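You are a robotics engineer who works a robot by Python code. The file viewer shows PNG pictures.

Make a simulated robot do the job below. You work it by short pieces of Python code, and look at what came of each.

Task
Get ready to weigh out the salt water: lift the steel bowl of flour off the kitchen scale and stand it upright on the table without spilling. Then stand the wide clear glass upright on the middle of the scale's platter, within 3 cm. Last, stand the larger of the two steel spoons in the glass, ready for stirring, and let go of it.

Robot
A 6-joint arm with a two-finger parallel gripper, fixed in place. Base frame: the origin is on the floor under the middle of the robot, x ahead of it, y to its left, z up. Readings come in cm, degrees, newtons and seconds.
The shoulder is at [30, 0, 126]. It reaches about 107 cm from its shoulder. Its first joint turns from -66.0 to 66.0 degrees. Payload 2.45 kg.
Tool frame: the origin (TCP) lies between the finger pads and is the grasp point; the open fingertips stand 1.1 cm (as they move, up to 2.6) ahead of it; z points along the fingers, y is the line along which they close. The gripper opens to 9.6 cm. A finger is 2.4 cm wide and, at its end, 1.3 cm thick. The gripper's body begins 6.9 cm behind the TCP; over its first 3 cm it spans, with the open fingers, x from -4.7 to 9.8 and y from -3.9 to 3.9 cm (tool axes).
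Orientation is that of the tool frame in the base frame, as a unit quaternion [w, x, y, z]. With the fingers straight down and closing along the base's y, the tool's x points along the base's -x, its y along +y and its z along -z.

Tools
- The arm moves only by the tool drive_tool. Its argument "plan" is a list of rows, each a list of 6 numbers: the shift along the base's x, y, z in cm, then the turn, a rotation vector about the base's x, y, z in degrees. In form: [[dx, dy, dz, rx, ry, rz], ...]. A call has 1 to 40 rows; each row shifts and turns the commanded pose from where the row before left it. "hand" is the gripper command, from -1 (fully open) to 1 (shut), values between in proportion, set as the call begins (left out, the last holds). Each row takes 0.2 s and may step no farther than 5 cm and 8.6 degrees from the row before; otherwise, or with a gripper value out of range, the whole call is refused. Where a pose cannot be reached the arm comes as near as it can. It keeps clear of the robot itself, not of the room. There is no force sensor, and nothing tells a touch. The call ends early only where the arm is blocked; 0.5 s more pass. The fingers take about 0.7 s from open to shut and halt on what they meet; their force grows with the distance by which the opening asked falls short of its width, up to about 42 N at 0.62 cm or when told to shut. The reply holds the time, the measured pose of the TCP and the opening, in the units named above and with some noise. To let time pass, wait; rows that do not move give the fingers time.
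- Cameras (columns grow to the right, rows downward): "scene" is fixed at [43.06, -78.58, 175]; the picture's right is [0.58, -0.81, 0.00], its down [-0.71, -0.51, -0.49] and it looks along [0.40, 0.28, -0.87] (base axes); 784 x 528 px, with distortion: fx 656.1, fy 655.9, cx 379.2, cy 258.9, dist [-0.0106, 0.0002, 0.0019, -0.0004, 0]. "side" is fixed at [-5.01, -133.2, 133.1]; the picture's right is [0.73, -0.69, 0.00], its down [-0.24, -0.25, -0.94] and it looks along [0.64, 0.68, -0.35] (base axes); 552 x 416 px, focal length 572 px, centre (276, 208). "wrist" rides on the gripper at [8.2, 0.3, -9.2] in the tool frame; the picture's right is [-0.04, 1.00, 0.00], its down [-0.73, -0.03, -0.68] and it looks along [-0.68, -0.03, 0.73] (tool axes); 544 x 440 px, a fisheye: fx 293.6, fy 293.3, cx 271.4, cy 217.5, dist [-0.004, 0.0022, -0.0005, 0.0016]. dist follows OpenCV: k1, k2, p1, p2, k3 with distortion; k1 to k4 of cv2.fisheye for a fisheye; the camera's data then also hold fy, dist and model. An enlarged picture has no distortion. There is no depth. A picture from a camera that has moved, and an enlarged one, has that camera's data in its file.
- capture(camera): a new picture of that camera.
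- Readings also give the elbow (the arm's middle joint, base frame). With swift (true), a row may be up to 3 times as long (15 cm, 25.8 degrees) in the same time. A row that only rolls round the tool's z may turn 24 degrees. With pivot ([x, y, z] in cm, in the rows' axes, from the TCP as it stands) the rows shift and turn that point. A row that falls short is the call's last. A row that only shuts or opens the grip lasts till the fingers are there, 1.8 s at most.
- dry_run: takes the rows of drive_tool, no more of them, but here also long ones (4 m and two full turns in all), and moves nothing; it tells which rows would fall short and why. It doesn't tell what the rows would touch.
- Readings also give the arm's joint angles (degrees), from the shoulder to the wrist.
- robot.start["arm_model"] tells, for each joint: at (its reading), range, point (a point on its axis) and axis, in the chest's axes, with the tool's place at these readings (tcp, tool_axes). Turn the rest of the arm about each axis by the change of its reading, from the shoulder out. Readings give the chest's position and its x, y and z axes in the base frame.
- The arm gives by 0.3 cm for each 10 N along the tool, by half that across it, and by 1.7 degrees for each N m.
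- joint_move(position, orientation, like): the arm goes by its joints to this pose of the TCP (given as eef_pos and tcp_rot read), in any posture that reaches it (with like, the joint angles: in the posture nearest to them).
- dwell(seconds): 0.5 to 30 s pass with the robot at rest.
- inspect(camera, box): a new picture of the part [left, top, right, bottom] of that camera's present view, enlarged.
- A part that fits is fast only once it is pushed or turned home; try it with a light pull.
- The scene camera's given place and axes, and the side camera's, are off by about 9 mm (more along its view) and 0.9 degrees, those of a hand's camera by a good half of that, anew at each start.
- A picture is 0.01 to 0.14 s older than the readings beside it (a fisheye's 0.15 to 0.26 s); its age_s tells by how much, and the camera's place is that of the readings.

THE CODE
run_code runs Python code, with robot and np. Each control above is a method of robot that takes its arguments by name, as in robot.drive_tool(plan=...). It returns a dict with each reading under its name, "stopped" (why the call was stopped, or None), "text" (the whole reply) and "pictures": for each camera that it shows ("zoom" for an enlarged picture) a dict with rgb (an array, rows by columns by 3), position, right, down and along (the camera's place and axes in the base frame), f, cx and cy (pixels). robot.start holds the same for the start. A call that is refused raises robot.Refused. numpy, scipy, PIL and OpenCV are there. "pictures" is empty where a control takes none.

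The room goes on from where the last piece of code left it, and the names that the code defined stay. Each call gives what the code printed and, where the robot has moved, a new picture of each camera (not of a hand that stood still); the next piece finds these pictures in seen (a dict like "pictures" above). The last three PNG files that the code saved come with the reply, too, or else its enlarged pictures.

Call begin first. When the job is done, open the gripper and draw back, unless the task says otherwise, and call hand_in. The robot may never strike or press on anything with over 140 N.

Request:
begin()

```text
The code runs in /workdir/runs/start0.
time_s: 0.0
eef_pos: [102.29, -2.04, 88.36]
tcp_rot: [-0.001, 0.001, 1.0, 0.0]
opening: 9.63
joint angles: [1.6, 45.6, 0.0, 69.5, 0.0, -115.0, -1.6]
elbow: [64.57, -1.13, 97.81]
chest position: [30.24, 0.06, 125.89]
chest axes: [[1.0, 0.0, -0.0021], [0.0, 1.0, -0.0001], [0.0021, 0.0001, 1.0]]
at 0 s; pictures: scene, wrist, side
```

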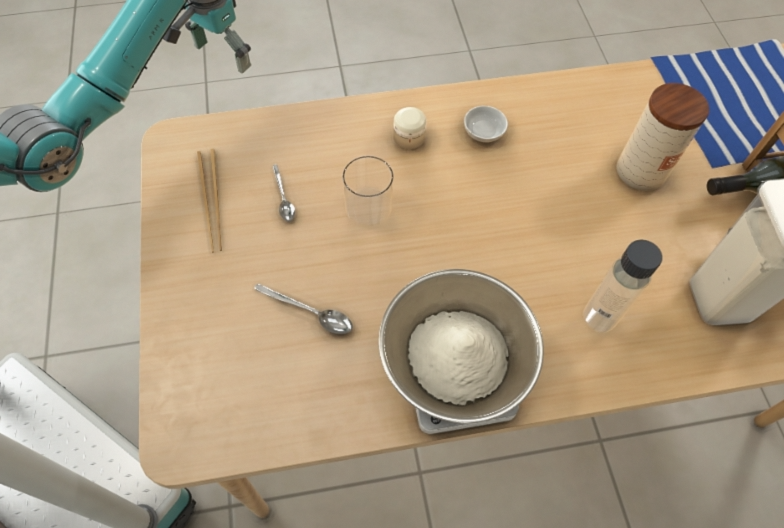

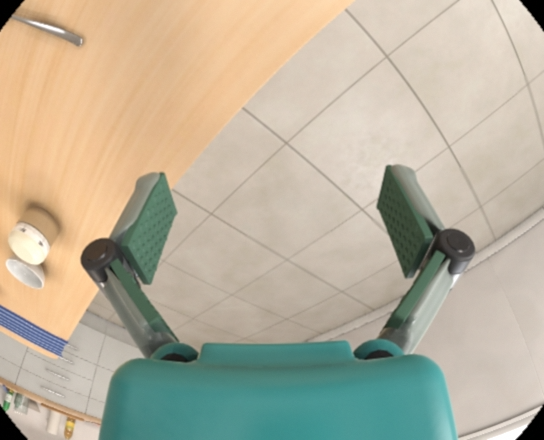

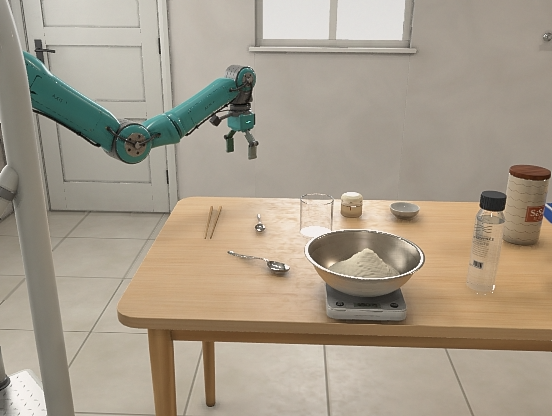

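```python
print(robot.start.keys())
print(robot.start['arm_model'])
for k,v in robot.start['pictures'].items():
    print(k,{a:b for a,b in v.items() if a!='rgb'})
from PIL import Image
r=robot.inspect(camera='scene',box=[360,250,560,450]); Image.fromarray(r['pictures']['zoom']['rgb']).save('a.png'); print(r['text'])
print({a:b for a,b in r['pictures']['zoom'].items() if a!='rgb'}, r['pictures']['zoom']['rgb'].shape)
r=robot.inspect(camera='side',box=[280,175,440,335]); Image.fromarray(r['pictures']['zoom']['rgb']).save('b.png')
r=robot.inspect(camera='scene',box=[230,140,430,350]); Image.fromarray(r['pictures']['zoom']['rgb']).save('c.png')
```

```text
dict_keys(['stopped', 'text', 'time_s', 'eef_pos', 'tcp_rot', 'opening', 'joint angles', 'elbow', 'chest position', 'chest axes', 'pictures', 'arm_model'])
{'at': [1.58, 45.57, 0.0, 69.48, 0.0, -114.99, -1.57], 'range': [[-64.0, 64.0], [-84.0, 124.0], [0.0, 0.0], [2.0, 147.0], [-164.0, 164.0], [-115.0, 115.0], [-172.0, 172.0]], 'point': [[-0.28, -0.01, 10.1], [-0.26, -0.01, 0.1], [9.29, -0.27, -9.23], [34.45, -0.96, -28.06], [47.63, -1.33, -26.4], [71.92, -2.0, -14.99], [71.94, -2.0, -21.99]], 'axis': [[0.0021, 0.0001, -1.0], [-0.0275, -0.9996, -0.0001], [0.0, 0.0, 0.0], [-0.0275, -0.9996, -0.0001], [0.9047, -0.025, 0.4253], [-0.0275, -0.9996, -0.0001], [0.0032, 0.0, -1.0]], 'slides': [False, False, False, False, False, False, False], 'tcp': [71.99, -2.0, -37.15], 'tool_axes': [[-1.0, 0.0001, -0.0032], [0.0001, 1.0, 0.0], [0.0032, 0.0, -1.0]]}
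scene {'position': array([ 43.06, -78.58, 175.  ]), 'right': array([ 0.5818, -0.8133,  0.    ]), 'down': array([-0.7096, -0.5076, -0.4888]), 'along': array([ 0.3975,  0.2843, -0.8724]), 'f': 656.1, 'cx': 379.2, 'cy': 258.9, 'fy': 655.9, 'dist': array([-0.0106,  0.0002,  0.0019, -0.0004,  0.    ]), 'model': 'radial', 'age_s': 0.031}
wrist {'position': array([94.15, -1.65, 97.57]), 'right': array([3.990e-02, 9.992e-01, 4.000e-04]), 'down': array([ 0.7335, -0.0296,  0.679 ]), 'along': array([ 0.6784, -0.0269, -0.7342]), 'f': 293.6, 'cx': 271.4, 'cy': 217.5, 'fy': 293.3, 'dist': array([-0.004 ,  0.0022, -0.0005,  0.0016]), 'model': 'fisheye', 'age_s': 0.187}
side {'position': array([  -5.01, -133.2 ,  133.1 ]), 'right': array([ 0.7263, -0.6873,  0.    ]), 'down': array([-0.2402, -0.2538, -0.937 ]), 'along': array([ 0.644 ,  0.6805, -0.3494]), 'f': 571.5, 'cx': 276.0, 'cy': 208.0, 'age_s': 0.051}
2.63 times; it has an f, cx and cy of its own
{'position': array([ 43.06, -78.58, 175.  ]), 'right': array([ 0.5818, -0.8133,  0.    ]), 'down': array([-0.7096, -0.5076, -0.4888]), 'along': array([ 0.3975,  0.2843, -0.8724]), 'f': 1727.3, 'cx': 178.9, 'cy': 23.7, 'age_s': 0.031} (527, 784, 3)
at 0 s; pictures: a.png, b.png, c.png
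```

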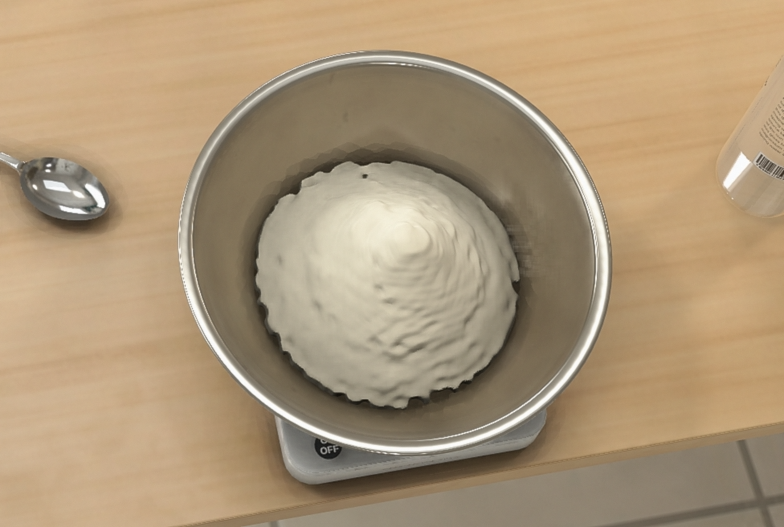

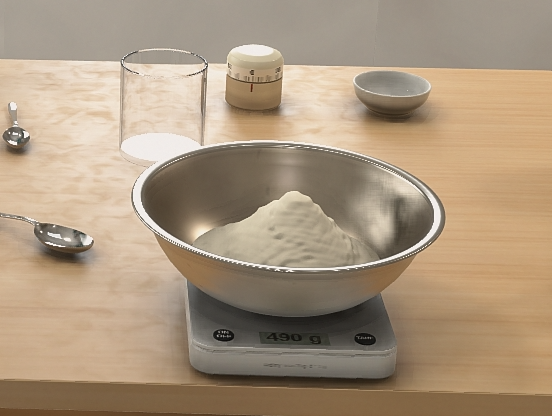

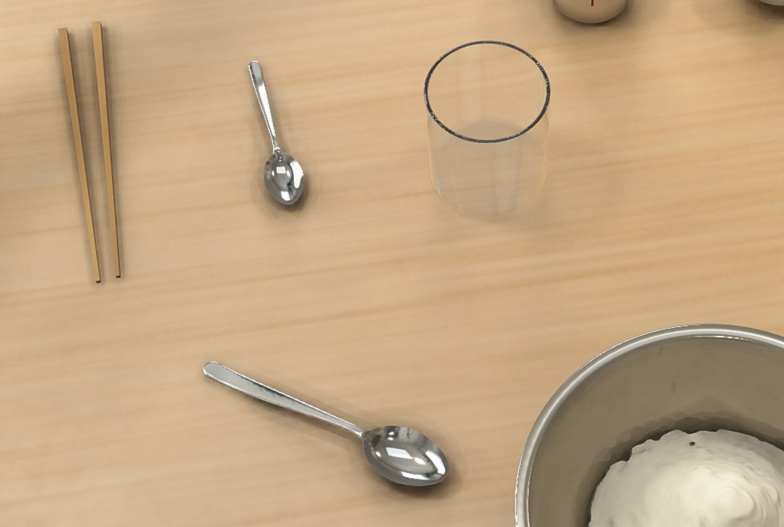

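```python
import cv2
from scipy.spatial.transform import Rotation as Rot
from scipy.optimize import least_squares
np.set_printoptions(precision=2,suppress=True,linewidth=150)
def camR(c):
    R=np.array([c['right'],c['down'],c['along']],float).T
    u,s,vt=np.linalg.svd(R); return u@vt
def Kof(c): return np.array([[c['f'],0,c['cx']],[0,c.get('fy',c['f']),c['cy']],[0,0,1.]])
def ray(c,u,v):
    p=np.array([[[u,v]]],float); m=c.get('model')
    if m=='fisheye': n=cv2.fisheye.undistortPoints(p,Kof(c),np.array(c['dist'],float))[0,0]
    elif m=='radial': n=cv2.undistortPoints(p,Kof(c),np.array(c['dist'],float))[0,0]
    else: n=np.array([(u-c['cx'])/c['f'],(v-c['cy'])/c['f']])
    d=camR(c)@np.array([n[0],n[1],1.]); return np.array(c['position'],float),d/np.linalg.norm(d)
def proj(c,P):
    P=np.atleast_2d(np.array(P,float)); q=(P-np.array(c['position']))@camR(c); m=c.get('model')
    if m=='fisheye':
        r=np.hypot(q[:,0],q[:,1]); th=np.arctan2(r,q[:,2]); k=c['dist']
        td=th*(1+k[0]*th**2+k[1]*th**4+k[2]*th**6+k[3]*th**8)
        s=td/np.maximum(r,1e-9)
        return np.c_[c['f']*q[:,0]*s+c['cx'],c['fy']*q[:,1]*s+c['cy']]
    if m=='radial': return cv2.projectPoints(q.reshape(-1,1,3),np.zeros(3),np.zeros(3),Kof(c),np.array(c['dist'],float))[0][:,0]
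    return np.c_[c['f']*q[:,0]/q[:,2]+c['cx'],c['f']*q[:,1]/q[:,2]+c['cy']]
def onz(c,u,v,z):
    o,d=ray(c,u,v); return o+d*(z-o[2])/d[2]
def tri(*obs):
    A=np.zeros((3,3));b=np.zeros(3);rs=[]
    for c,u,v in obs:
        o,d=ray(c,u,v);M=np.eye(3)-np.outer(d,d);A+=M;b+=M@o;rs.append((o,M))
    P=np.linalg.solve(A,b); return P,np.array([np.linalg.norm(M@(P-o)) for o,M in rs])
S=robot.start['pictures']['scene'];D=robot.start['pictures']['side'];W0=robot.start['pictures']['wrist']
for n,a,b in [('small spoon tip',(275.5,165),(259,213)),('big spoon handle',(255,287),(228,252)),('big spoon tip',(353,330),(290,269)),('chop1',(199,152),(211,206)),('chop1 tip',(213,252),(205,238)),('chop2 tip',(221,250),(211,238)),('glass top',(368,175.5),(316.5,198)),('timer top',(410,118),(352,194)),('dish',(486,121),(404,207)),('bottle cap',(643,253),(493,194)),('bowl rim c',(461,345),(365,254)),('flour peak',(465,341),(366,249)),('salt lid',(679,104),(530,170))]:
    print(n,*tri((S,*a),(D,*b)))
```

```text
small spoon tip [ 94.67 -19.    75.13] [1.27 1.27]
big spoon handle [ 72.77 -32.45  74.5 ] [1.07 1.07]
big spoon tip [ 75.71 -51.09  75.56] [0.94 0.94]
chop1 [88.44 -4.98 75.16] [1.18 1.18]
chop1 tip [ 73.66 -21.97  74.68] [1.08 1.08]
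chop2 tip [ 74.85 -22.83  74.6 ] [1.14 1.14]
glass top [ 97.63 -38.45  83.81] [1.05 1.05]
timer top [115.74 -35.3   79.74] [1.26 1.26]
dish [126.69 -45.96  75.81] [1.08 1.08]
bottle cap [102.85 -82.79  94.6 ] [0.8 0.8]
bowl rim c [ 80.65 -67.85  83.27] [0.93 0.93]
flour peak [ 80.97 -68.    84.36] [0.75 0.75]
salt lid [136.35 -75.85  91.2 ] [1.03 1.03]
at 0 s; pictures: none, as the robot has not moved
```

```python
AM=robot.start['arm_model']; CP=np.array(robot.start['chest position']); CA=np.array(robot.start['chest axes']).T
def fk(q):
    R=np.eye(3);t=np.zeros(3);pts=[]
    for i in range(7):
        p=np.array(AM['point'][i]);a=np.array(AM['axis'][i],float)
        pts.append(CP+CA@(R@p+t))
        if np.linalg.norm(a)<.5: continue
        Ri=Rot.from_rotvec(a/np.linalg.norm(a)*np.radians(q[i]-AM['at'][i])).as_matrix()
        t=R@(p-Ri@p)+t;R=R@Ri
    return CP+CA@(R@np.array(AM['tcp'])+t),CA@R@np.array(AM['tool_axes']).T,np.array(pts)
def q2R(q): return Rot.from_quat([q[1],q[2],q[3],q[0]]).as_matrix()
def R2q(R):
    q=Rot.from_matrix(R).as_quat(); return [q[3],q[0],q[1],q[2]]
idx=[0,1,3,4,5,6]; rg=np.array(AM['range'])[idx]
def ik(p,R,q0=None):
    if q0 is None: q0=last['joint angles']
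    def full(x):
        q=np.zeros(7);q[idx]=x;return q
    def f(x):
        a,b,_=fk(full(x)); return np.r_[a-p,30*Rot.from_matrix(b@R.T).as_rotvec()]
    s=least_squares(f,np.clip(np.array(q0)[idx],rg[:,0]+.01,rg[:,1]-.01),bounds=(rg[:,0],rg[:,1]))
    return full(s.x),np.linalg.norm(s.fun)
R0=np.diag([-1.,1,-1])
def Rz(a): return Rot.from_euler('z',a,degrees=True).as_matrix()
def Ry(a): return Rot.from_euler('y',a,degrees=True).as_matrix()
def Rx(a): return Rot.from_euler('x',a,degrees=True).as_matrix()
def ori(az,tilt,roll=0): return Rz(az)@Ry(-tilt)@R0@Rz(roll)   # tilt: fingers lean toward azimuth az
last=robot.start
print(fk(last['joint angles'])[:2])
for n,px in [('corner near-left',(141,485)),('corner far-left',(141,122)),('near edge',(600,417)),('near edge2',(250,476)),('far edge',(500,78)),('free1',(260,400)),('free2',(520,200)),('bottle base',(600,320)),('salt base',(643,170)),('tub',(700,300)),('scale c1',(420,434)),('scale c2',(520,418))]:
    P=onz(S,*px,74.8);print(n,P,'r',np.hypot(P[0]-30,P[1]).round(1),'az',np.degrees(np.arctan2(P[1],P[0]-30)).round(1))
def pol(r,az,z): return np.array([30+r*np.cos(np.radians(az)),r*np.sin(np.radians(az)),z])
for r_,az,z,t in [(70,-15,100,20),(70,-30,100,20),(65,-45,102,20),(75,-53,104,25),(55,-40,98,25),(74,-53,82,35),(44,-53,80,35),(50,-53,80,35),(85,-53,84,20),(78,-30,81,20)]:
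    q,e=ik(pol(r_,az,z),ori(az,t));print((r_,az,z,t),q,round(e,2),fk(q)[2][3])
```

```text
(array([102.17,  -1.97,  88.64]), array([[-1., -0.,  0.],
       [-0.,  1., -0.],
       [-0., -0., -1.]]))
corner near-left [ 37.44 -39.6   74.8 ] r 40.3 az -79.4
corner far-left [86.59 10.77 74.8 ] r 57.6 az 10.8
near edge [ 85.82 -89.92  74.8 ] r 105.8 az -58.2
near edge2 [ 47.74 -51.78  74.8 ] r 54.7 az -71.1
far edge [138.37 -41.25  74.8 ] r 116.0 az -20.8
free1 [ 57.34 -45.47  74.8 ] r 53.1 az -59.0
free2 [113.98 -59.8   74.8 ] r 103.1 az -35.5
bottle base [100.65 -82.62  74.8 ] r 108.7 az -49.5
salt base [133.69 -75.41  74.8 ] r 128.2 az -36.0
tub [113.93 -94.8   74.8 ] r 126.6 az -48.5
scale c1 [ 67.48 -68.75  74.8 ] r 78.3 az -61.4
scale c2 [ 78.49 -79.93  74.8 ] r 93.5 az -58.8
(70, -15, 100, 20) [  15.04   40.54    0.     95.41    0.02 -115.     -0.02] 0.71 [60.94 -8.26 94.83]
(70, -30, 100, 20) [  30.03   40.56    0.     95.39    0.01 -115.     -0.02] 0.7 [ 57.74 -15.99  94.84]
(65, -45, 102, 20) [  45.02   35.15    0.    105.61    0.01 -115.     -0.01] 4.02 [ 50.47 -20.45  91.95]
(75, -53, 104, 25) [  53.01   46.87    0.     89.12    0.01 -110.98   -0.  ] 0.0 [ 51.22 -28.14  98.55]
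(55, -40, 98, 25) [  40.03   19.58    0.    125.34    0.02 -115.     -0.01] 3.28 [ 44.37 -12.03  85.42]
(74, -53, 82, 35) [ 53.01  26.53   0.    87.26   0.01 -78.79  -0.01] 0.0 [ 44.15 -18.76  87.99]
(44, -53, 80, 35) [ 53.02 -11.31   0.   132.01   0.01 -85.7   -0.01] 0.0 [27.15  3.81 81.53]
(50, -53, 80, 35) [ 53.02  -3.48   0.   124.54   0.01 -86.06  -0.01] 0.0 [30.82 -1.07 81.31]
(85, -53, 84, 20) [ 53.01  52.61   0.    47.1    0.01 -79.71  -0.01] 0.0 [ 52.76 -30.19 102.22]
(78, -30, 81, 20) [ 30.03  39.52   0.    67.41   0.01 -86.93  -0.02] 0.0 [ 57.25 -15.71  94.26]
at 0 s; pictures: none, as the robot has not moved
```

```python
cmd={'p':np.array(last['eef_pos'],float),'R':q2R(last['tcp_rot'])}
def rows_to(p0,R0_,p,R,v=2.0,w=5.0,ease=True):
    dp=np.array(p,float)-p0; rv=Rot.from_matrix(R@R0_.T).as_rotvec(degrees=True)
    n=max(1,int(np.ceil(max(np.linalg.norm(dp)/v,np.linalg.norm(rv)/w))))
    if ease and n>=2:
        wt=np.r_[.25,.65,np.ones(n-1),.65,.25]
        if wt.sum()<n: wt=np.r_[.25,.65,np.ones(n),.65,.25]
    else: wt=np.ones(n)
    wt=wt/wt.sum()
    return [list(np.r_[dp*k,rv*k]) for k in wt]
def status(r):
    R=q2R(r['tcp_rot'])
    print('t',r['time_s'],'pos',r['eef_pos'],'err',np.array(r['eef_pos'])-cmd['p'],'rot err',Rot.from_matrix(R@cmd['R'].T).as_rotvec(degrees=True),'open',r['opening'],'q',r['joint angles'],'stopped',r['stopped'])
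def move(p=None,R=None,v=2.0,w=5.0,hand=None,check=True,quiet=False):
    global last
    p=cmd['p'].copy() if p is None else np.array(p,float); R=cmd['R'] if R is None else R
    rows=rows_to(cmd['p'],cmd['R'],p,R,v,w)
    if check:
        q=last['joint angles'];pp=cmd['p'].copy();RR=cmd['R'].copy()
        for i,row in enumerate(rows):
            pp=pp+row[:3];RR=Rot.from_rotvec(row[3:],degrees=True).as_matrix()@RR
            q,e=ik(pp,RR,q)
            if e>0.4: raise Exception(f'unreachable row {i}/{len(rows)} {pp} q={q} e={e}')
    for i in range(0,len(rows),40):
        ch=[[float(x) for x in r] for r in rows[i:i+40]]
        kw={} if hand is None else {'hand':hand}
        last=robot.drive_tool(plan=ch,**kw)
        for row in ch:
            cmd['p']=cmd['p']+row[:3];cmd['R']=Rot.from_rotvec(row[3:],degrees=True).as_matrix()@cmd['R']
        if last['stopped']:
            status(last);print(last['text']);raise Exception('stopped')
    if not quiet: status(last)
    return last
def grip(h,n=5):
    global last
    last=robot.drive_tool(plan=[[0]*6]*n,hand=h);status(last);return last
views=[]
def shot(name=None,cam='wrist',box=None):
    if box is None: r=robot.capture(camera=cam);c=r['pictures'][cam]
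    else: r=robot.inspect(camera=cam,box=[int(x) for x in box]);c=r['pictures']['zoom']
    c=dict(c);c['tcp']=np.array(r.get('eef_pos',last['eef_pos']));c['tR']=q2R(r.get('tcp_rot',last['tcp_rot']));c['cam']=cam
    views.append(c)
    if name: Image.fromarray(c['rgb']).save(name+'.png')
    print('view',len(views)-1,cam,box,c['rgb'].shape,'f',c['f'],c['cx'],c['cy'])
    return c
move(pol(72,0,90),ori(0,25),v=3,w=6)
move(pol(72,-15,100),ori(-15,35),v=3,w=6)
print(last['text'])
move(pol(72,-30,100),ori(-30,35,165),v=3,w=8)
c=shot()
```

```text
t 2.5 pos [102.01, 0.11, 90.1] err [0.01 0.11 0.1 ] rot err [ 0.14  0.29 -0.09] open 9.63 q [0.0, 33.3, 0.0, 92.0, 0.1, -100.4, 0.2] stopped None
t 5.1 pos [99.51, -18.63, 100.15] err [-0.04  0.    0.15] rot err [-0.02  0.29  0.29] open 9.63 q [15.1, 35.8, 0.0, 101.6, 0.1, -102.4, -0.4] stopped None
time_s: 5.1
eef_pos: [99.51, -18.63, 100.15]
tcp_rot: [0.296, 0.122, 0.947, -0.039]
opening: 9.63
joint angles: [15.1, 35.8, 0.0, 101.6, 0.1, -102.4, -0.4]
elbow: [58.46, -7.79, 92.32]
joints allow a turn about the tool's z of: [170.0, -170.0]
chest position: [30.23, 0.03, 125.89]
chest axes: [[1.0, 0.0, -0.002], [0.0, 1.0, 0.0002], [0.002, -0.0002, 1.0]]
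t 10.7 pos [92.56, -36.05, 100.14] err [ 0.21 -0.05  0.14] rot err [0.23 0.08 0.11] open 9.63 q [30.1, 35.9, 0.0, 101.3, 0.2, -102.3, 164.9] stopped None
view 0 wrist None (440, 544, 3) f 293.6 271.4 217.5
at 11 s; pictures: scene, wrist, side
```

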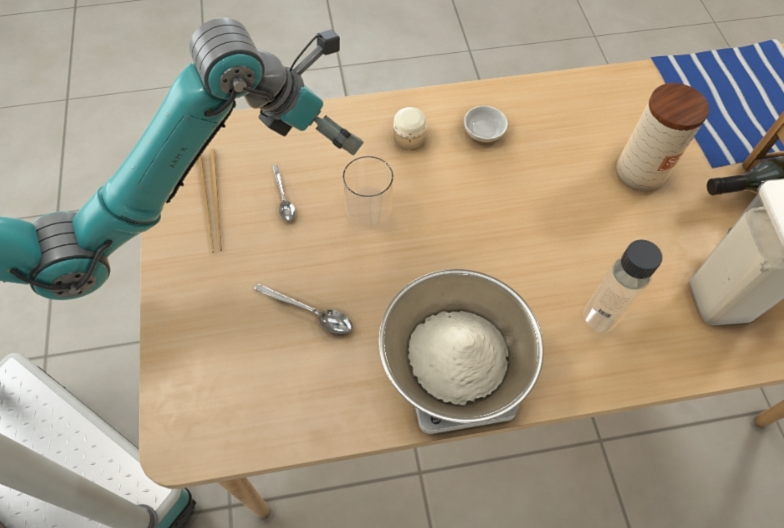

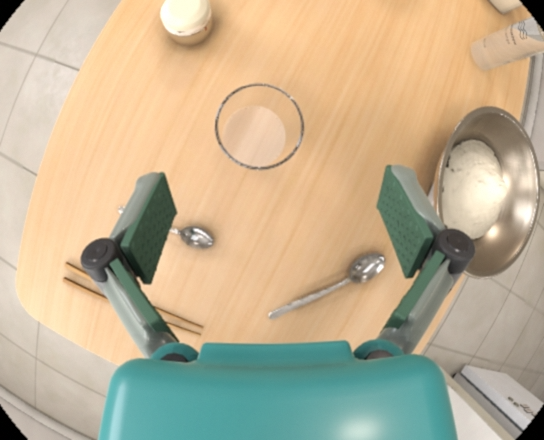

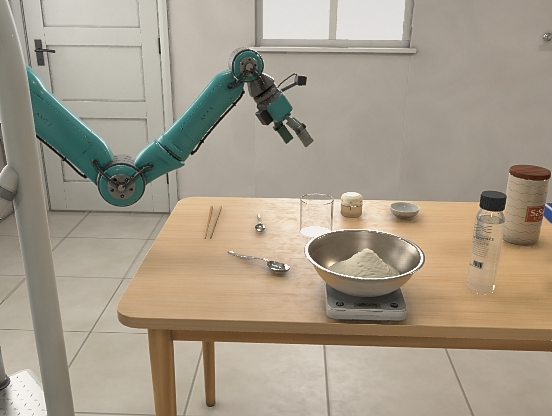

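```python
shot('a',box=[160,40,360,200]);shot('b',box=[240,210,410,340]);shot('c',box=[130,120,410,340])
print({a:b for a,b in views[1].items() if a!='rgb'});print({a:b for a,b in views[0].items() if a!='rgb'})
```

```text
view 1 wrist [160, 40, 360, 200] (544, 544, 3) f 663.2 305.8 535.6
view 2 wrist [240, 210, 410, 340] (544, 544, 3) f 822.2 93.8 84.1
view 3 wrist [130, 120, 410, 340] (544, 544, 3) f 491.2 275.0 245.0
{'position': array([ 94.32, -35.04, 112.25]), 'right': array([-0.33, -0.94,  0.12]), 'down': array([-0.93,  0.35,  0.15]), 'along': array([-0.18, -0.07, -0.98]), 'f': 663.2, 'cx': 305.8, 'cy': 535.6, 'age_s': 0.17, 'tcp': array([ 92.56, -36.05, 100.14]), 'tR': array([[ 0.82, -0.3 ,  0.5 ],
       [-0.17, -0.94, -0.28],
       [ 0.55,  0.15, -0.82]]), 'cam': 'wrist'}
{'position': array([ 94.32, -35.04, 112.25]), 'right': array([-0.33, -0.94,  0.12]), 'down': array([-0.93,  0.35,  0.15]), 'along': array([-0.18, -0.07, -0.98]), 'f': 293.6, 'cx': 271.4, 'cy': 217.5, 'fy': 293.3, 'dist': array([-0.,  0., -0.,  0.]), 'model': 'fisheye', 'age_s': 0.17, 'tcp': array([ 92.56, -36.05, 100.14]), 'tR': array([[ 0.82, -0.3 ,  0.5 ],
       [-0.17, -0.94, -0.28],
       [ 0.55,  0.15, -0.82]]), 'cam': 'wrist'}
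at 11 s; pictures: a.png, b.png, c.png
```

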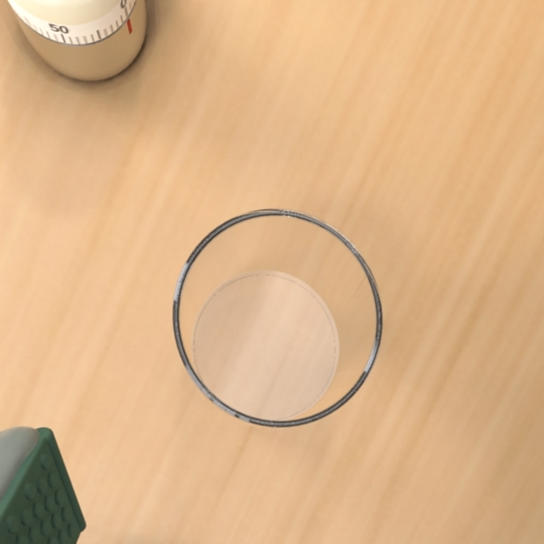

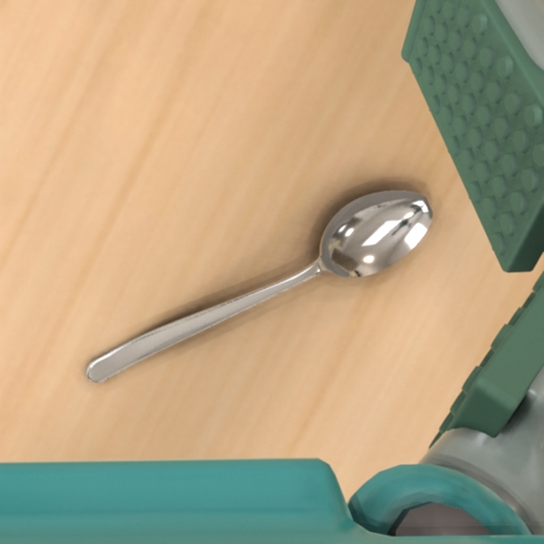

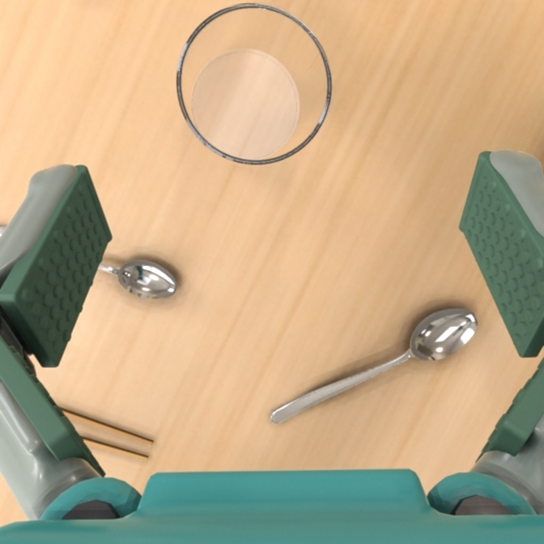

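```python
move(pol(80,-50,103),ori(-50,35,165),v=3,w=8)
shot();shot('a',box=[150,50,400,290]);shot('b',box=[20,60,230,300])
```

```text
t 14.4 pos [81.52, -61.36, 103.22] err [ 0.1  -0.08  0.22] rot err [0.26 0.05 0.3 ] open 9.63 q [50.1, 46.5, 0.0, 85.4, 0.3, -97.0, 164.8] stopped None
view 4 wrist None (440, 544, 3) f 293.6 271.4 217.5
view 5 wrist [150, 50, 400, 290] (544, 544, 3) f 526.0 262.7 383.9
view 6 wrist [20, 60, 230, 300] (544, 544, 3) f 437.4 598.8 370.8
at 14 s; pictures: scene, wrist, side, a.png, b.png
```

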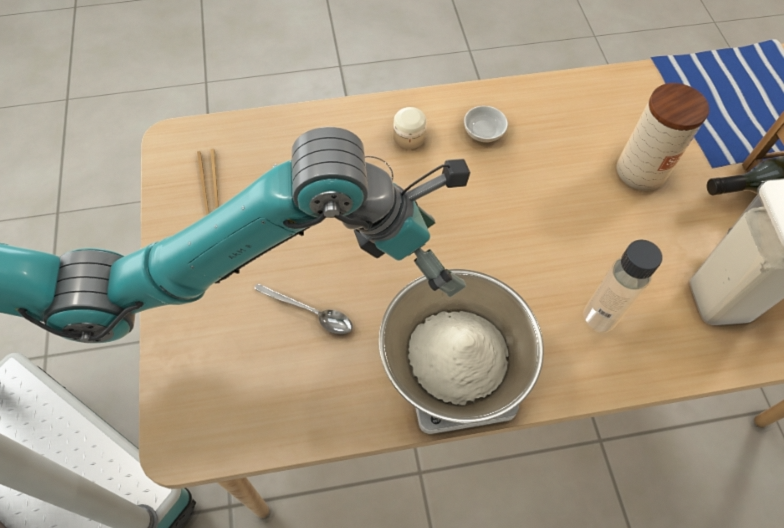

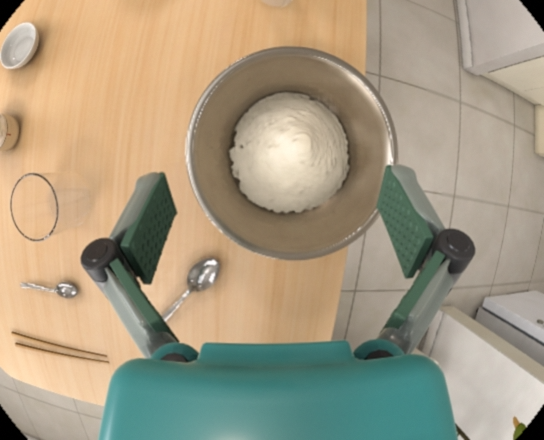

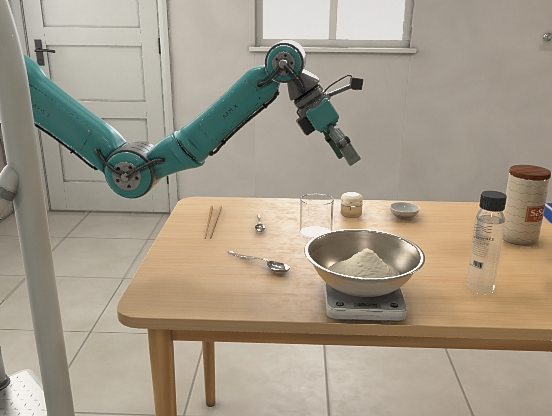

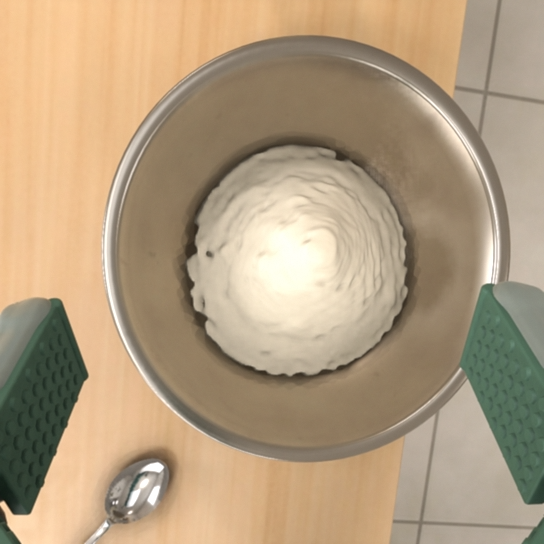

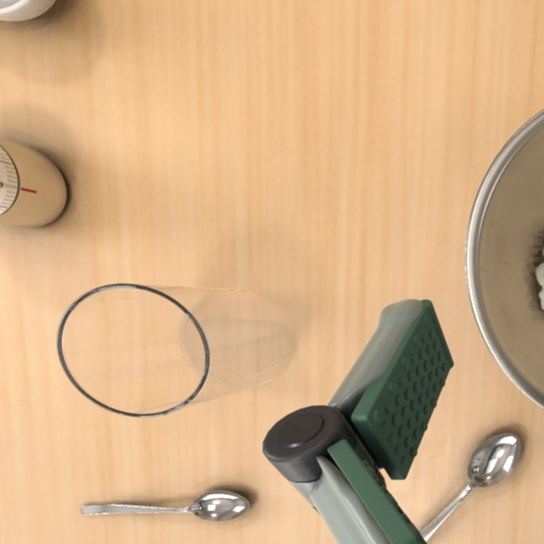

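```python
move(pol(68,-42,100),ori(-42,32,90),v=3,w=8)
shot();shot('a',box=[130,30,410,330]);
```

```text
t 18.3 pos [80.41, -45.46, 99.98] err [-0.12  0.04 -0.02] rot err [0.39 0.22 0.11] open 9.63 q [42.2, 33.4, 0.0, 107.5, 0.3, -109.0, 89.9] stopped None
view 7 wrist None (440, 544, 3) f 293.6 271.4 217.5
view 8 wrist [130, 30, 410, 330] (544, 544, 3) f 429.6 275.0 354.1
at 18 s; pictures: scene, wrist, side, a.png
```

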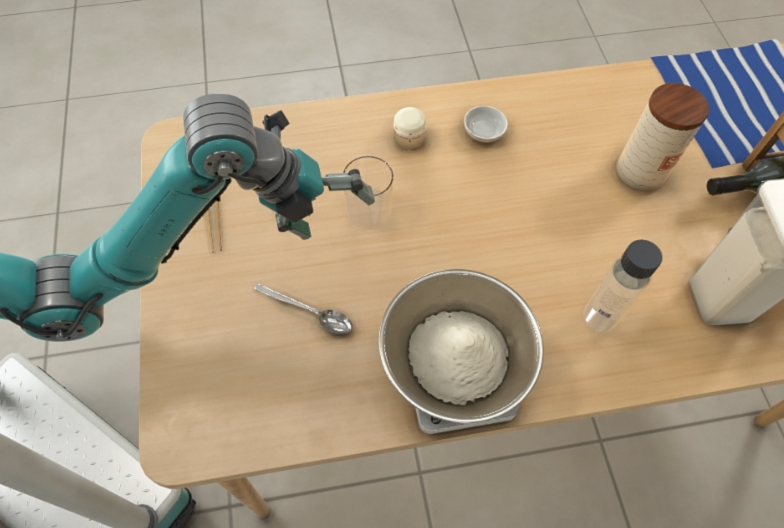

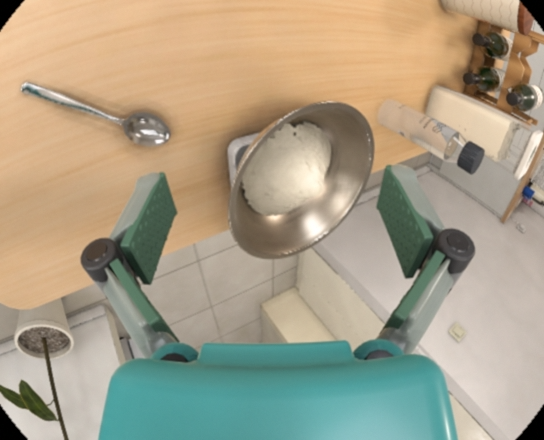

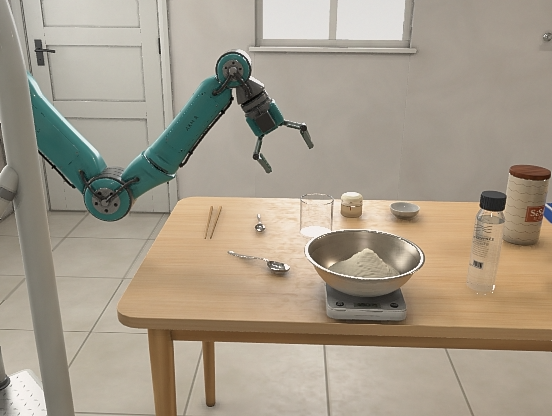

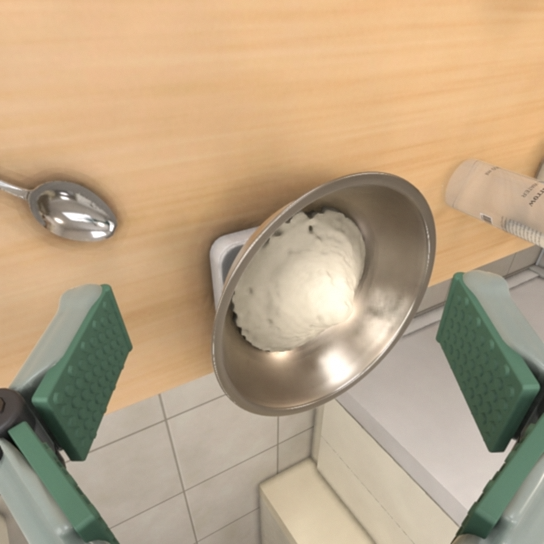

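```python
shot(box=[10,40,190,170])
move(pol(48,-42,86),ori(-42,18,0),v=3,w=8)
shot();shot('a',box=[100,80,260,230]);shot('b',box=[290,90,430,230]);shot('c',box=[170,60,380,260])
```

```text
view 9 wrist [10, 40, 190, 170] (544, 544, 3) f 436.7 669.2 536.0
Traceback (most recent call last):
  File "code8", line 3, in <module>
    move(pol(48,-42,86),ori(-42,18,0),v=3,w=8)
    ~~~~^^^^^^^^^^^^^^^^^^^^^^^^^^^^^^^^^^^^^^
  File "code4", line 24, in move
    if e>0.4: raise Exception(f'unreachable row {i}/{len(rows)} {pp} q={q} e={e}')
              ^^^^^^^^^^^^^^^^^^^^^^^^^^^^^^^^^^^^^^^^^^^^^^^^^^^^^^^^^^^^^^^^^^^^
Exception: unreachable row 10/15 [ 69.04 -35.15  89.17] q=[  43.02   13.52    0.    123.03    2.63 -115.     20.53] e=0.4582738693263839
at 18 s; pictures: 022_zoom.png
```

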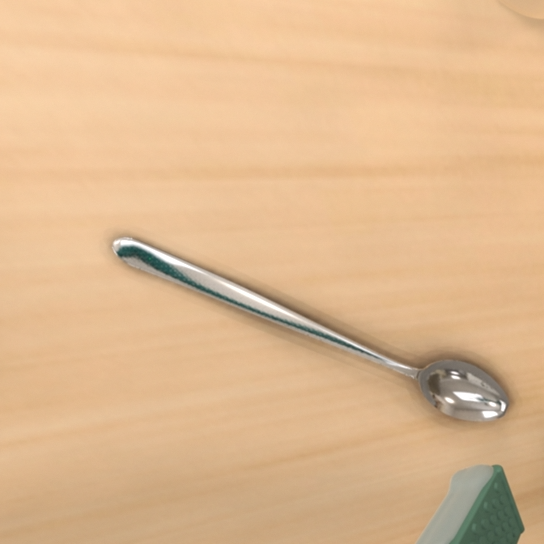

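```python
move(pol(50,-42,85),ori(-42,25,0),v=3,w=8)
shot();shot('a',box=[100,60,260,220]);shot('b',box=[290,70,450,230]);shot('c',box=[130,0,410,220])
```

```text
t 21.6 pos [67.07, -33.59, 85.33] err [-0.09 -0.13  0.33] rot err [-0.    0.12 -0.05] open 9.63 q [42.3, 5.6, 0.0, 126.5, 0.2, -107.0, -0.2] stopped None
view 10 wrist None (440, 544, 3) f 293.6 271.4 217.5
view 11 wrist [100, 60, 260, 220] (544, 544, 3) f 765.8 573.5 532.0
view 12 wrist [290, 70, 450, 230] (544, 544, 3) f 761.0 -48.5 498.2
view 13 wrist [130, 0, 410, 220] (544, 544, 3) f 413.3 275.1 481.8
at 22 s; pictures: scene, wrist, side, a.png, b.png, c.png
```

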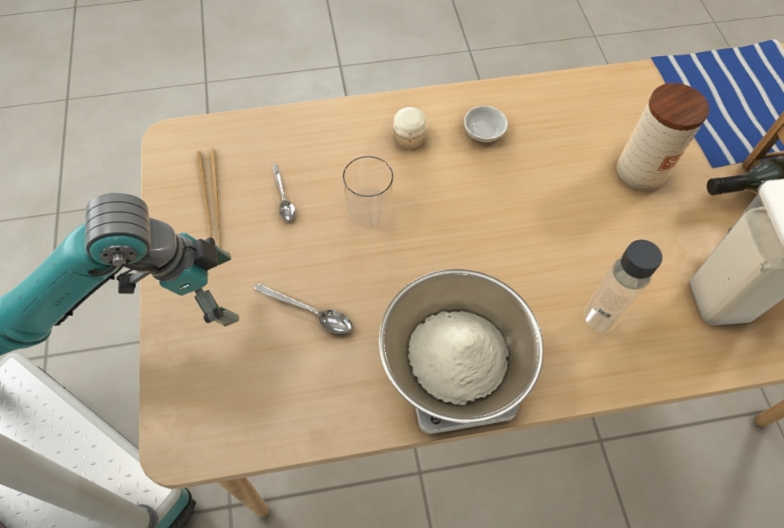

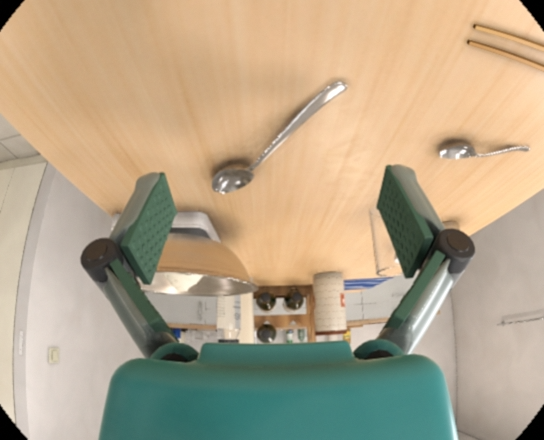

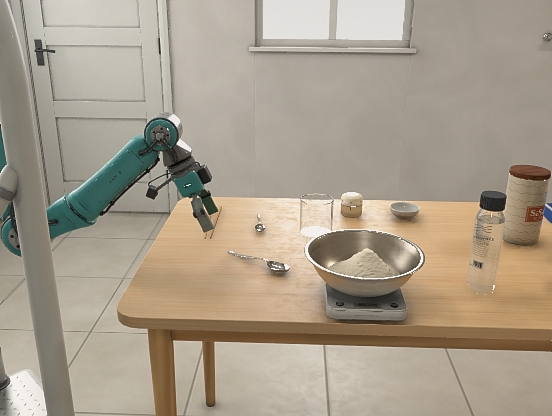

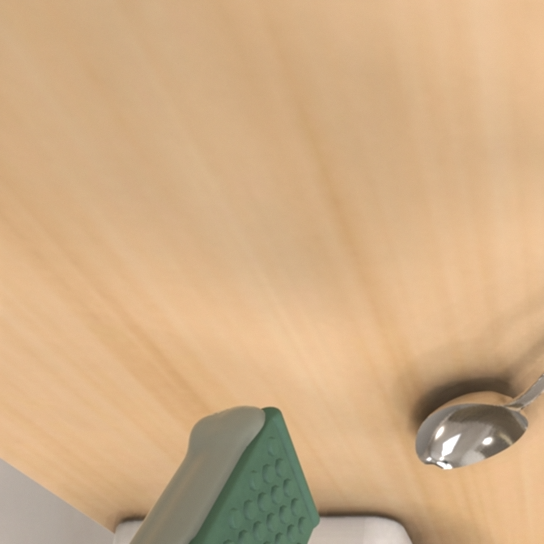

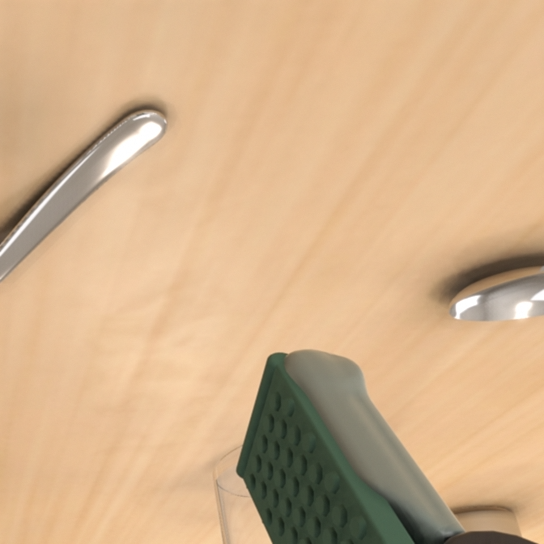

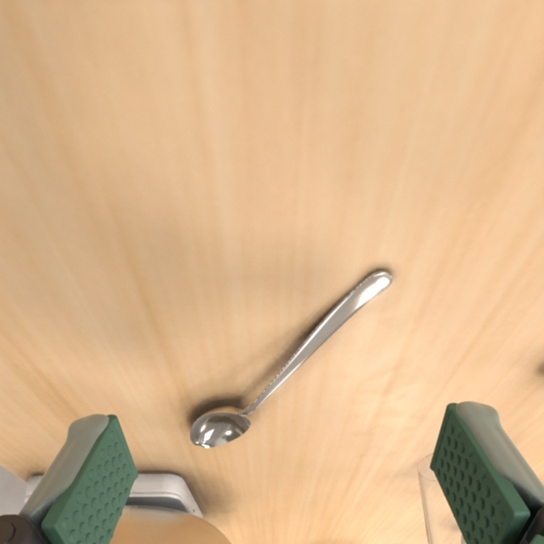

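```python
shot('a',box=[420,10,540,180])
move(pol(54,-53,85),ori(-53,25,0),v=3,w=8)
shot();shot('b',box=[160,190,390,330]);shot('c',box=[300,40,460,200])
```

```text
view 14 wrist [420, 10, 540, 180] (544, 544, 3) f 271.5 -38.6 582.1
t 23.5 pos [62.4, -43.13, 85.09] err [-0.1  -0.    0.09] rot err [-0.12  0.4  -0.01] open 9.63 q [53.1, 10.0, 0.0, 120.5, -0.3, -105.5, -0.2] stopped None
view 15 wrist None (440, 544, 3) f 293.6 271.4 217.5
view 16 wrist [160, 190, 390, 330] (544, 544, 3) f 622.5 262.3 169.2
view 17 wrist [300, 40, 460, 200] (544, 544, 3) f 689.1 -67.6 580.4
at 23 s; pictures: scene, wrist, side, a.png, b.png, c.png
```

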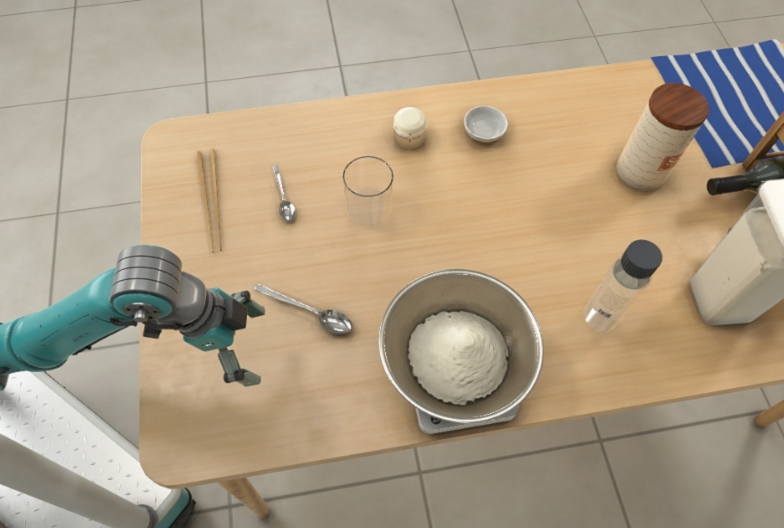

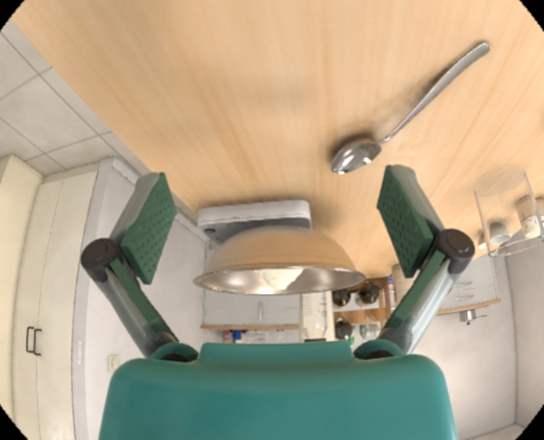

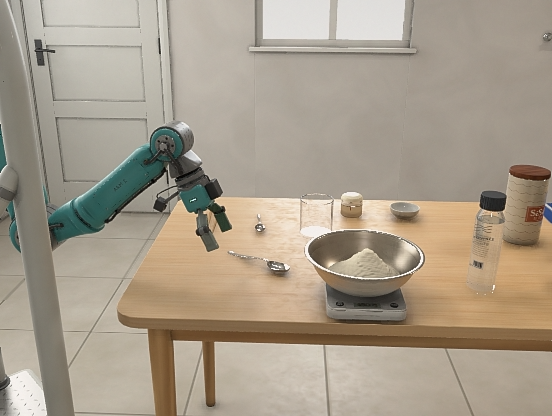

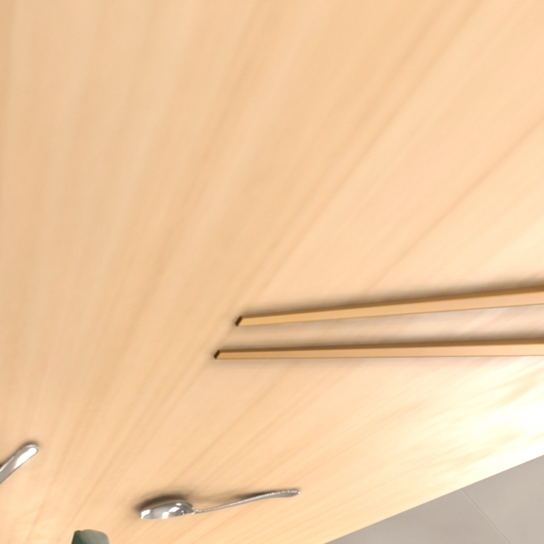

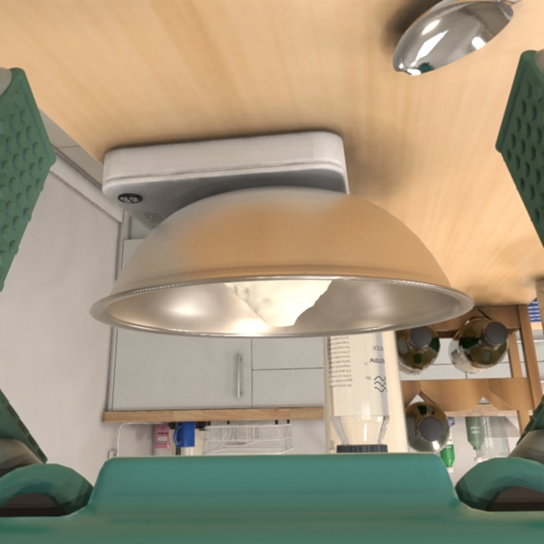

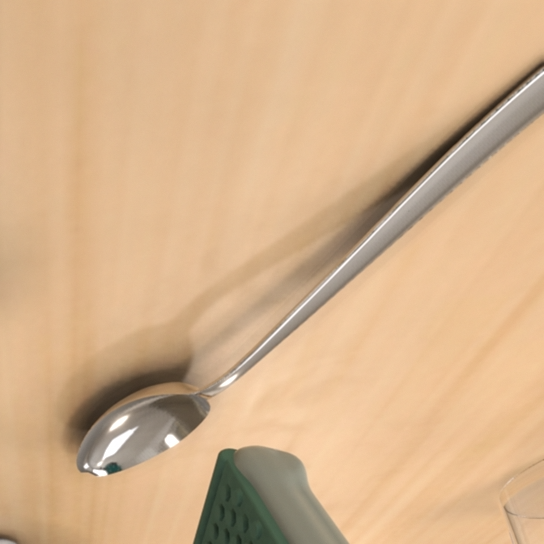

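```python
SA=shot(cam='scene',box=[360,250,560,450]);DB=shot(cam='side',box=[280,175,440,335]);SC=shot(cam='scene',box=[230,140,430,350])
S['cam']='scene';D['cam']='side'
V=views
pts={
'A':[(SC,98.5,282),(V[3],148,457),(V[14],238,321),(V[4],109,361),(D,205,238)],
'B':[(SC,118,277),(V[3],153,441),(V[14],216,355),(V[4],107,356),(D,211,238)],
'H':[(SC,204,367),(V[2],86,375),(V[3],271,419),(V[9],112,244),(V[13],390,274),(V[12],163,117),(V[14],37,446),(V[15],489,44),(D,228,252)],
'T':[(SC,448,470),(V[2],431,205),(V[3],476,317),(V[5],163,461),(V[8],115,228),(V[9],506,410),(V[13],195,443),(V[17],84,471),(V[16],400,70),(DB,94,242)],
'N':[(SC,364,435),(V[2],321,265),(V[3],411,353),(V[5],110,521),(V[8],29,194),(V[9],419,374),(V[13],244,414),(V[17],200,395),(DB,35,224)],
'sH':[(SC,254,62),(V[6],82,510),(V[14],299,492),(DB,12,102)],
'dot':[(SA,365,176),(V[5],210,254),(V[8],311,229)],
'btn':[(V[16],130,199),(DB,223,336),(SA,328,446)],
'red':[(V[1],129,32),(V[6],36,191),(DB,251,93)],
}
circ={'bowl':[(V[5],[(307,35),(102,250),(307,462),(510,255),(160,104),(455,104),(162,398),(440,409)]),
 (V[8],[(375,172),(436,250),(275,415),(213,350),(300,199),(370,371),(236,263)]),
 (V[16],[(90,311),(474,301),(280,338)]),
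 (SA,[(378,50),(178,252),(612,255),(400,455),(240,101),(545,113),(243,388)]),
 (DB,[(131,197),(446,218),(285,140),(300,272)])],
 'glass':[(V[1],[(280,209),(173,310),(383,320),(278,428)]),(V[3],[(250,3),(176,80),(332,85),(255,165)]),(V[6],[(122,283),(57,342),(210,360),(143,417)]),(SC,[(488,40),(423,92),(551,92),(488,143)]),(DB,[(120,62),(208,64),(164,48),(164,77)])]}
def corr(c,X=None):
    X=CAL if X is None else X
    c2=dict(c);R=camR(c);k={'wrist':0,'scene':6,'side':12}[c['cam']]
    x=X[k:k+6]
    c2['position']=np.array(c['position'])+R@x[:3]
    R2=R@Rot.from_rotvec(x[3:],degrees=True).as_matrix()
    c2['right'],c2['down'],c2['along']=R2.T
    return c2
def raycirc(c,uv,C):
    # signed-ish angular distance (px) from a pixel to a horizontal circle
    th=np.linspace(0,2*np.pi,721);P=np.c_[C[0]+C[3]*np.cos(th),C[1]+C[3]*np.sin(th),np.full(721,C[2])]
    pp=proj(c,P).astype(np.float32)
    return [cv2.pointPolygonTest(pp.reshape(-1,1,2),(float(u),float(v)),True) for u,v in uv]
names=list(pts)
x0=np.r_[np.zeros(18),np.concatenate([tri(*pts[n])[0] for n in names]),[80.6,-67.8,84,11],[97.6,-38.5,84,4.2]]
def res(x,verbose=False):
    X=x[:18];r=[X[:3]/.35,X[3:6]/.35,X[6:9]/.7,X[9:12]/.6,X[12:15]/.7,X[15:18]/.6]
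    for i,n in enumerate(names):
        P=x[18+3*i:21+3*i];e=[]
        for c,u,v in pts[n]:
            o,d=ray(corr(c,X),u,v);w=P-o;dd=np.cross(d,w);e.append(np.linalg.norm(dd))
            r.append(dd/(0.12 if c['cam']!='side' else .18))
        if verbose:print(n,P,np.array(e))
    for j,n in enumerate(circ):
        C=x[18+3*len(names)+4*j:][:4]
        if verbose:print(n,C)
        for c,uv in circ[n]:
            c2=corr(c,X);e=np.array(raycirc(c2,uv,C))*np.linalg.norm(C[:3]-c2['position'])/c['f']
            r.append(e/.15)
            if verbose:print('   ',e)
    return np.concatenate(r)
def jac(f,x,h=0.01):
    f0=f(x);return np.array([(f(x+h*np.eye(len(x))[i])-f0)/h for i in range(len(x))]).T
s=least_squares(res,x0,jac=lambda x:jac(res,x),loss='soft_l1',max_nfev=25)
CAL=s.x[:18];print(CAL.reshape(3,6));_=res(s.x,True)
```

```text
view 18 scene [360, 250, 560, 450] (527, 784, 3) f 1727.3 178.9 23.7
view 19 side [280, 175, 440, 335] (416, 552, 3) f 1485.8 57.6 85.8
view 20 scene [230, 140, 430, 350] (527, 784, 3) f 1644.1 515.3 298.6
[[-0.27  0.38  0.16 -0.36  0.05 -0.46]
 [ 0.61  0.17 -0.06  0.16  0.16 -0.2 ]
 [ 0.43 -0.2  -0.63 -0.11 -0.69 -1.01]]
A [ 73.65 -21.53  73.83] [0.03 0.09 0.06 0.16 0.1 ]
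B [ 74.75 -22.4   73.9 ] [0.03 0.06 0.05 0.03 0.15]
H [ 72.93 -32.11  74.11] [0.12 0.04 0.01 0.17 0.1  0.11 0.11 0.12 0.2 ]
T [ 75.63 -50.87  75.34] [0.43 0.11 0.08 0.23 0.12 0.05 0.14 0.21 0.18 0.43]
N [ 74.79 -44.75  75.54] [0.03 0.07 0.06 0.1  0.08 0.08 0.39 0.17 0.15]
sH [ 95.1  -17.56  73.67] [0.16 0.09 0.15 0.35]
dot [ 85.34 -63.35  79.31] [0.04 0.07 0.04]
btn [ 70.8  -70.41  76.92] [0.03 0.13 0.05]
red [113.09 -36.91  76.29] [0.05 0.06 0.12]
bowl [ 80.92 -67.6   83.96  12.24]
    [-0.06 -0.09  0.01  0.06  0.06  0.1   0.06  0.05]
    [ 0.05 -0.03  0.04  0.19  0.12  0.   -0.15]
    [-0.1  -0.03  0.06]
    [ 0.03 -0.01 -0.01 -0.04 -0.01 -0.07 -0.02]
    [-0.1  -0.   -0.08  0.01]
glass [ 97.44 -38.41  83.83   4.34]
    [-0.01  0.05 -0.04  0.  ]
    [-0.01  0.02 -0.03  0.02]
    [ 0.01 -0.03  0.09  0.06]
    [ 0.   -0.08 -0.01 -0.04]
    [-0.1   0.01  0.05 -0.04]
at 23 s; pictures: 035_zoom.png, 036_zoom.png, 037_zoom.png
```

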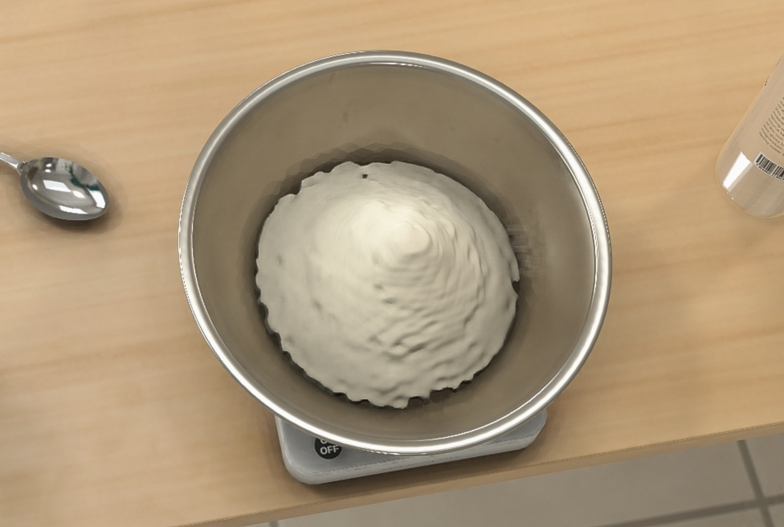

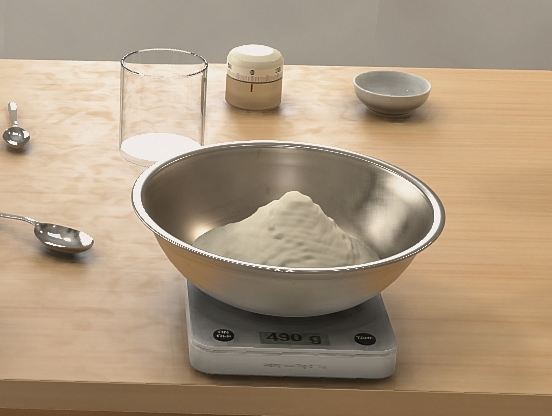

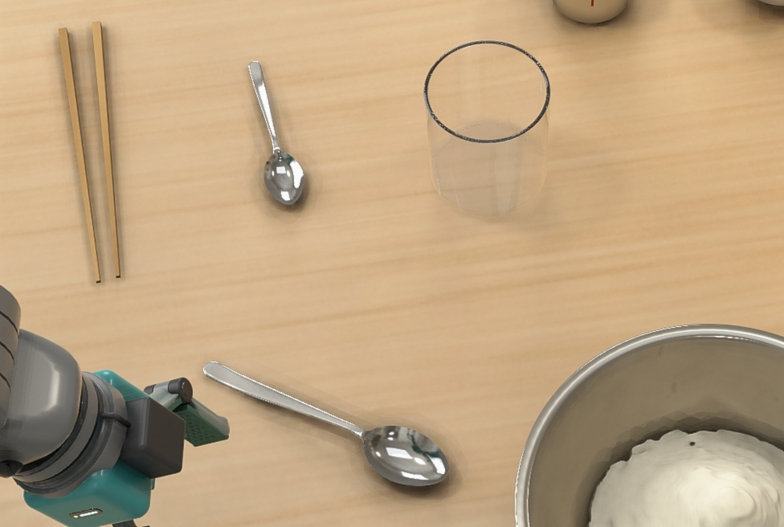

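```python
BC=np.array([80.92,-67.6]);ZT=73.7
sil=[(V[16],[(112,290),(120,275),(130,258),(150,233),(180,210),(215,195),(250,188),(450,286),(442,270),(432,254),(405,225),(370,203),(330,190)]),(DB,[(157,241),(170,261),(186,279),(215,299),(250,312),(290,317),(415,258),(402,276),(384,292),(355,307)])]
zs=np.arange(77,84.1,.5)
for c,uv in sil:
    c2=corr(c);T_=np.array([[np.linalg.norm(onz(c2,u,v,z)[:2]-BC) for z in zs] for u,v in uv]);print(zs);print(T_.min(0))
def topmap(c,z,x0=30,x1=140,y0=-100,y1=15,k=7,grid=10):
    xs=np.arange(x1,x0,-1/k);ys=np.arange(y1,y0,-1/k);Y,X=np.meshgrid(ys,xs)
    uv=proj(corr(c),np.c_[X.ravel(),Y.ravel(),np.full(X.size,z)]).astype(np.float32).reshape(*X.shape,2)
    im=cv2.remap(c['rgb'],uv[...,0],uv[...,1],cv2.INTER_CUBIC)
    f=lambda x,y:(int(round((y1-y)*k)),int(round((x1-x)*k)))
    if grid:
        for x in np.arange(np.ceil(x0/grid)*grid,x1,grid):
            cv2.line(im,f(x,y0),f(x,y1),(0,0,255),1);cv2.putText(im,f'{x:g}',f(x,y1),0,.4,(255,0,0))
        for y in np.arange(np.ceil(y0/grid)*grid,y1,grid):
            cv2.line(im,f(x0,y),f(x1,y),(0,0,255),1);cv2.putText(im,f'{y:g}',f(x0,y),0,.4,(255,0,0))
    return im,f
im,f=topmap(S,ZT)
cv2.circle(im,f(*BC),int(12.24*7),(0,255,0),1)
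cv2.circle(im,f(58,-44),int(12.24*7),(255,0,0),1)
Image.fromarray(im).save('a.png')
```

```text
[77.  77.5 78.  78.5 79.  79.5 80.  80.5 81.  81.5 82.  82.5 83.  83.5 84. ]
[ 6.01  6.98  7.75  8.48  8.78  9.38 10.04  9.98 10.22 10.49 10.68 10.87 11.04 11.79 13.02]
[77.  77.5 78.  78.5 79.  79.5 80.  80.5 81.  81.5 82.  82.5 83.  83.5 84. ]
[ 6.29  7.19  7.94  8.58  9.05  9.45  9.79 10.12 10.33 10.51 10.78 11.14 11.58 12.08 12.65]
at 23 s; pictures: a.png
```

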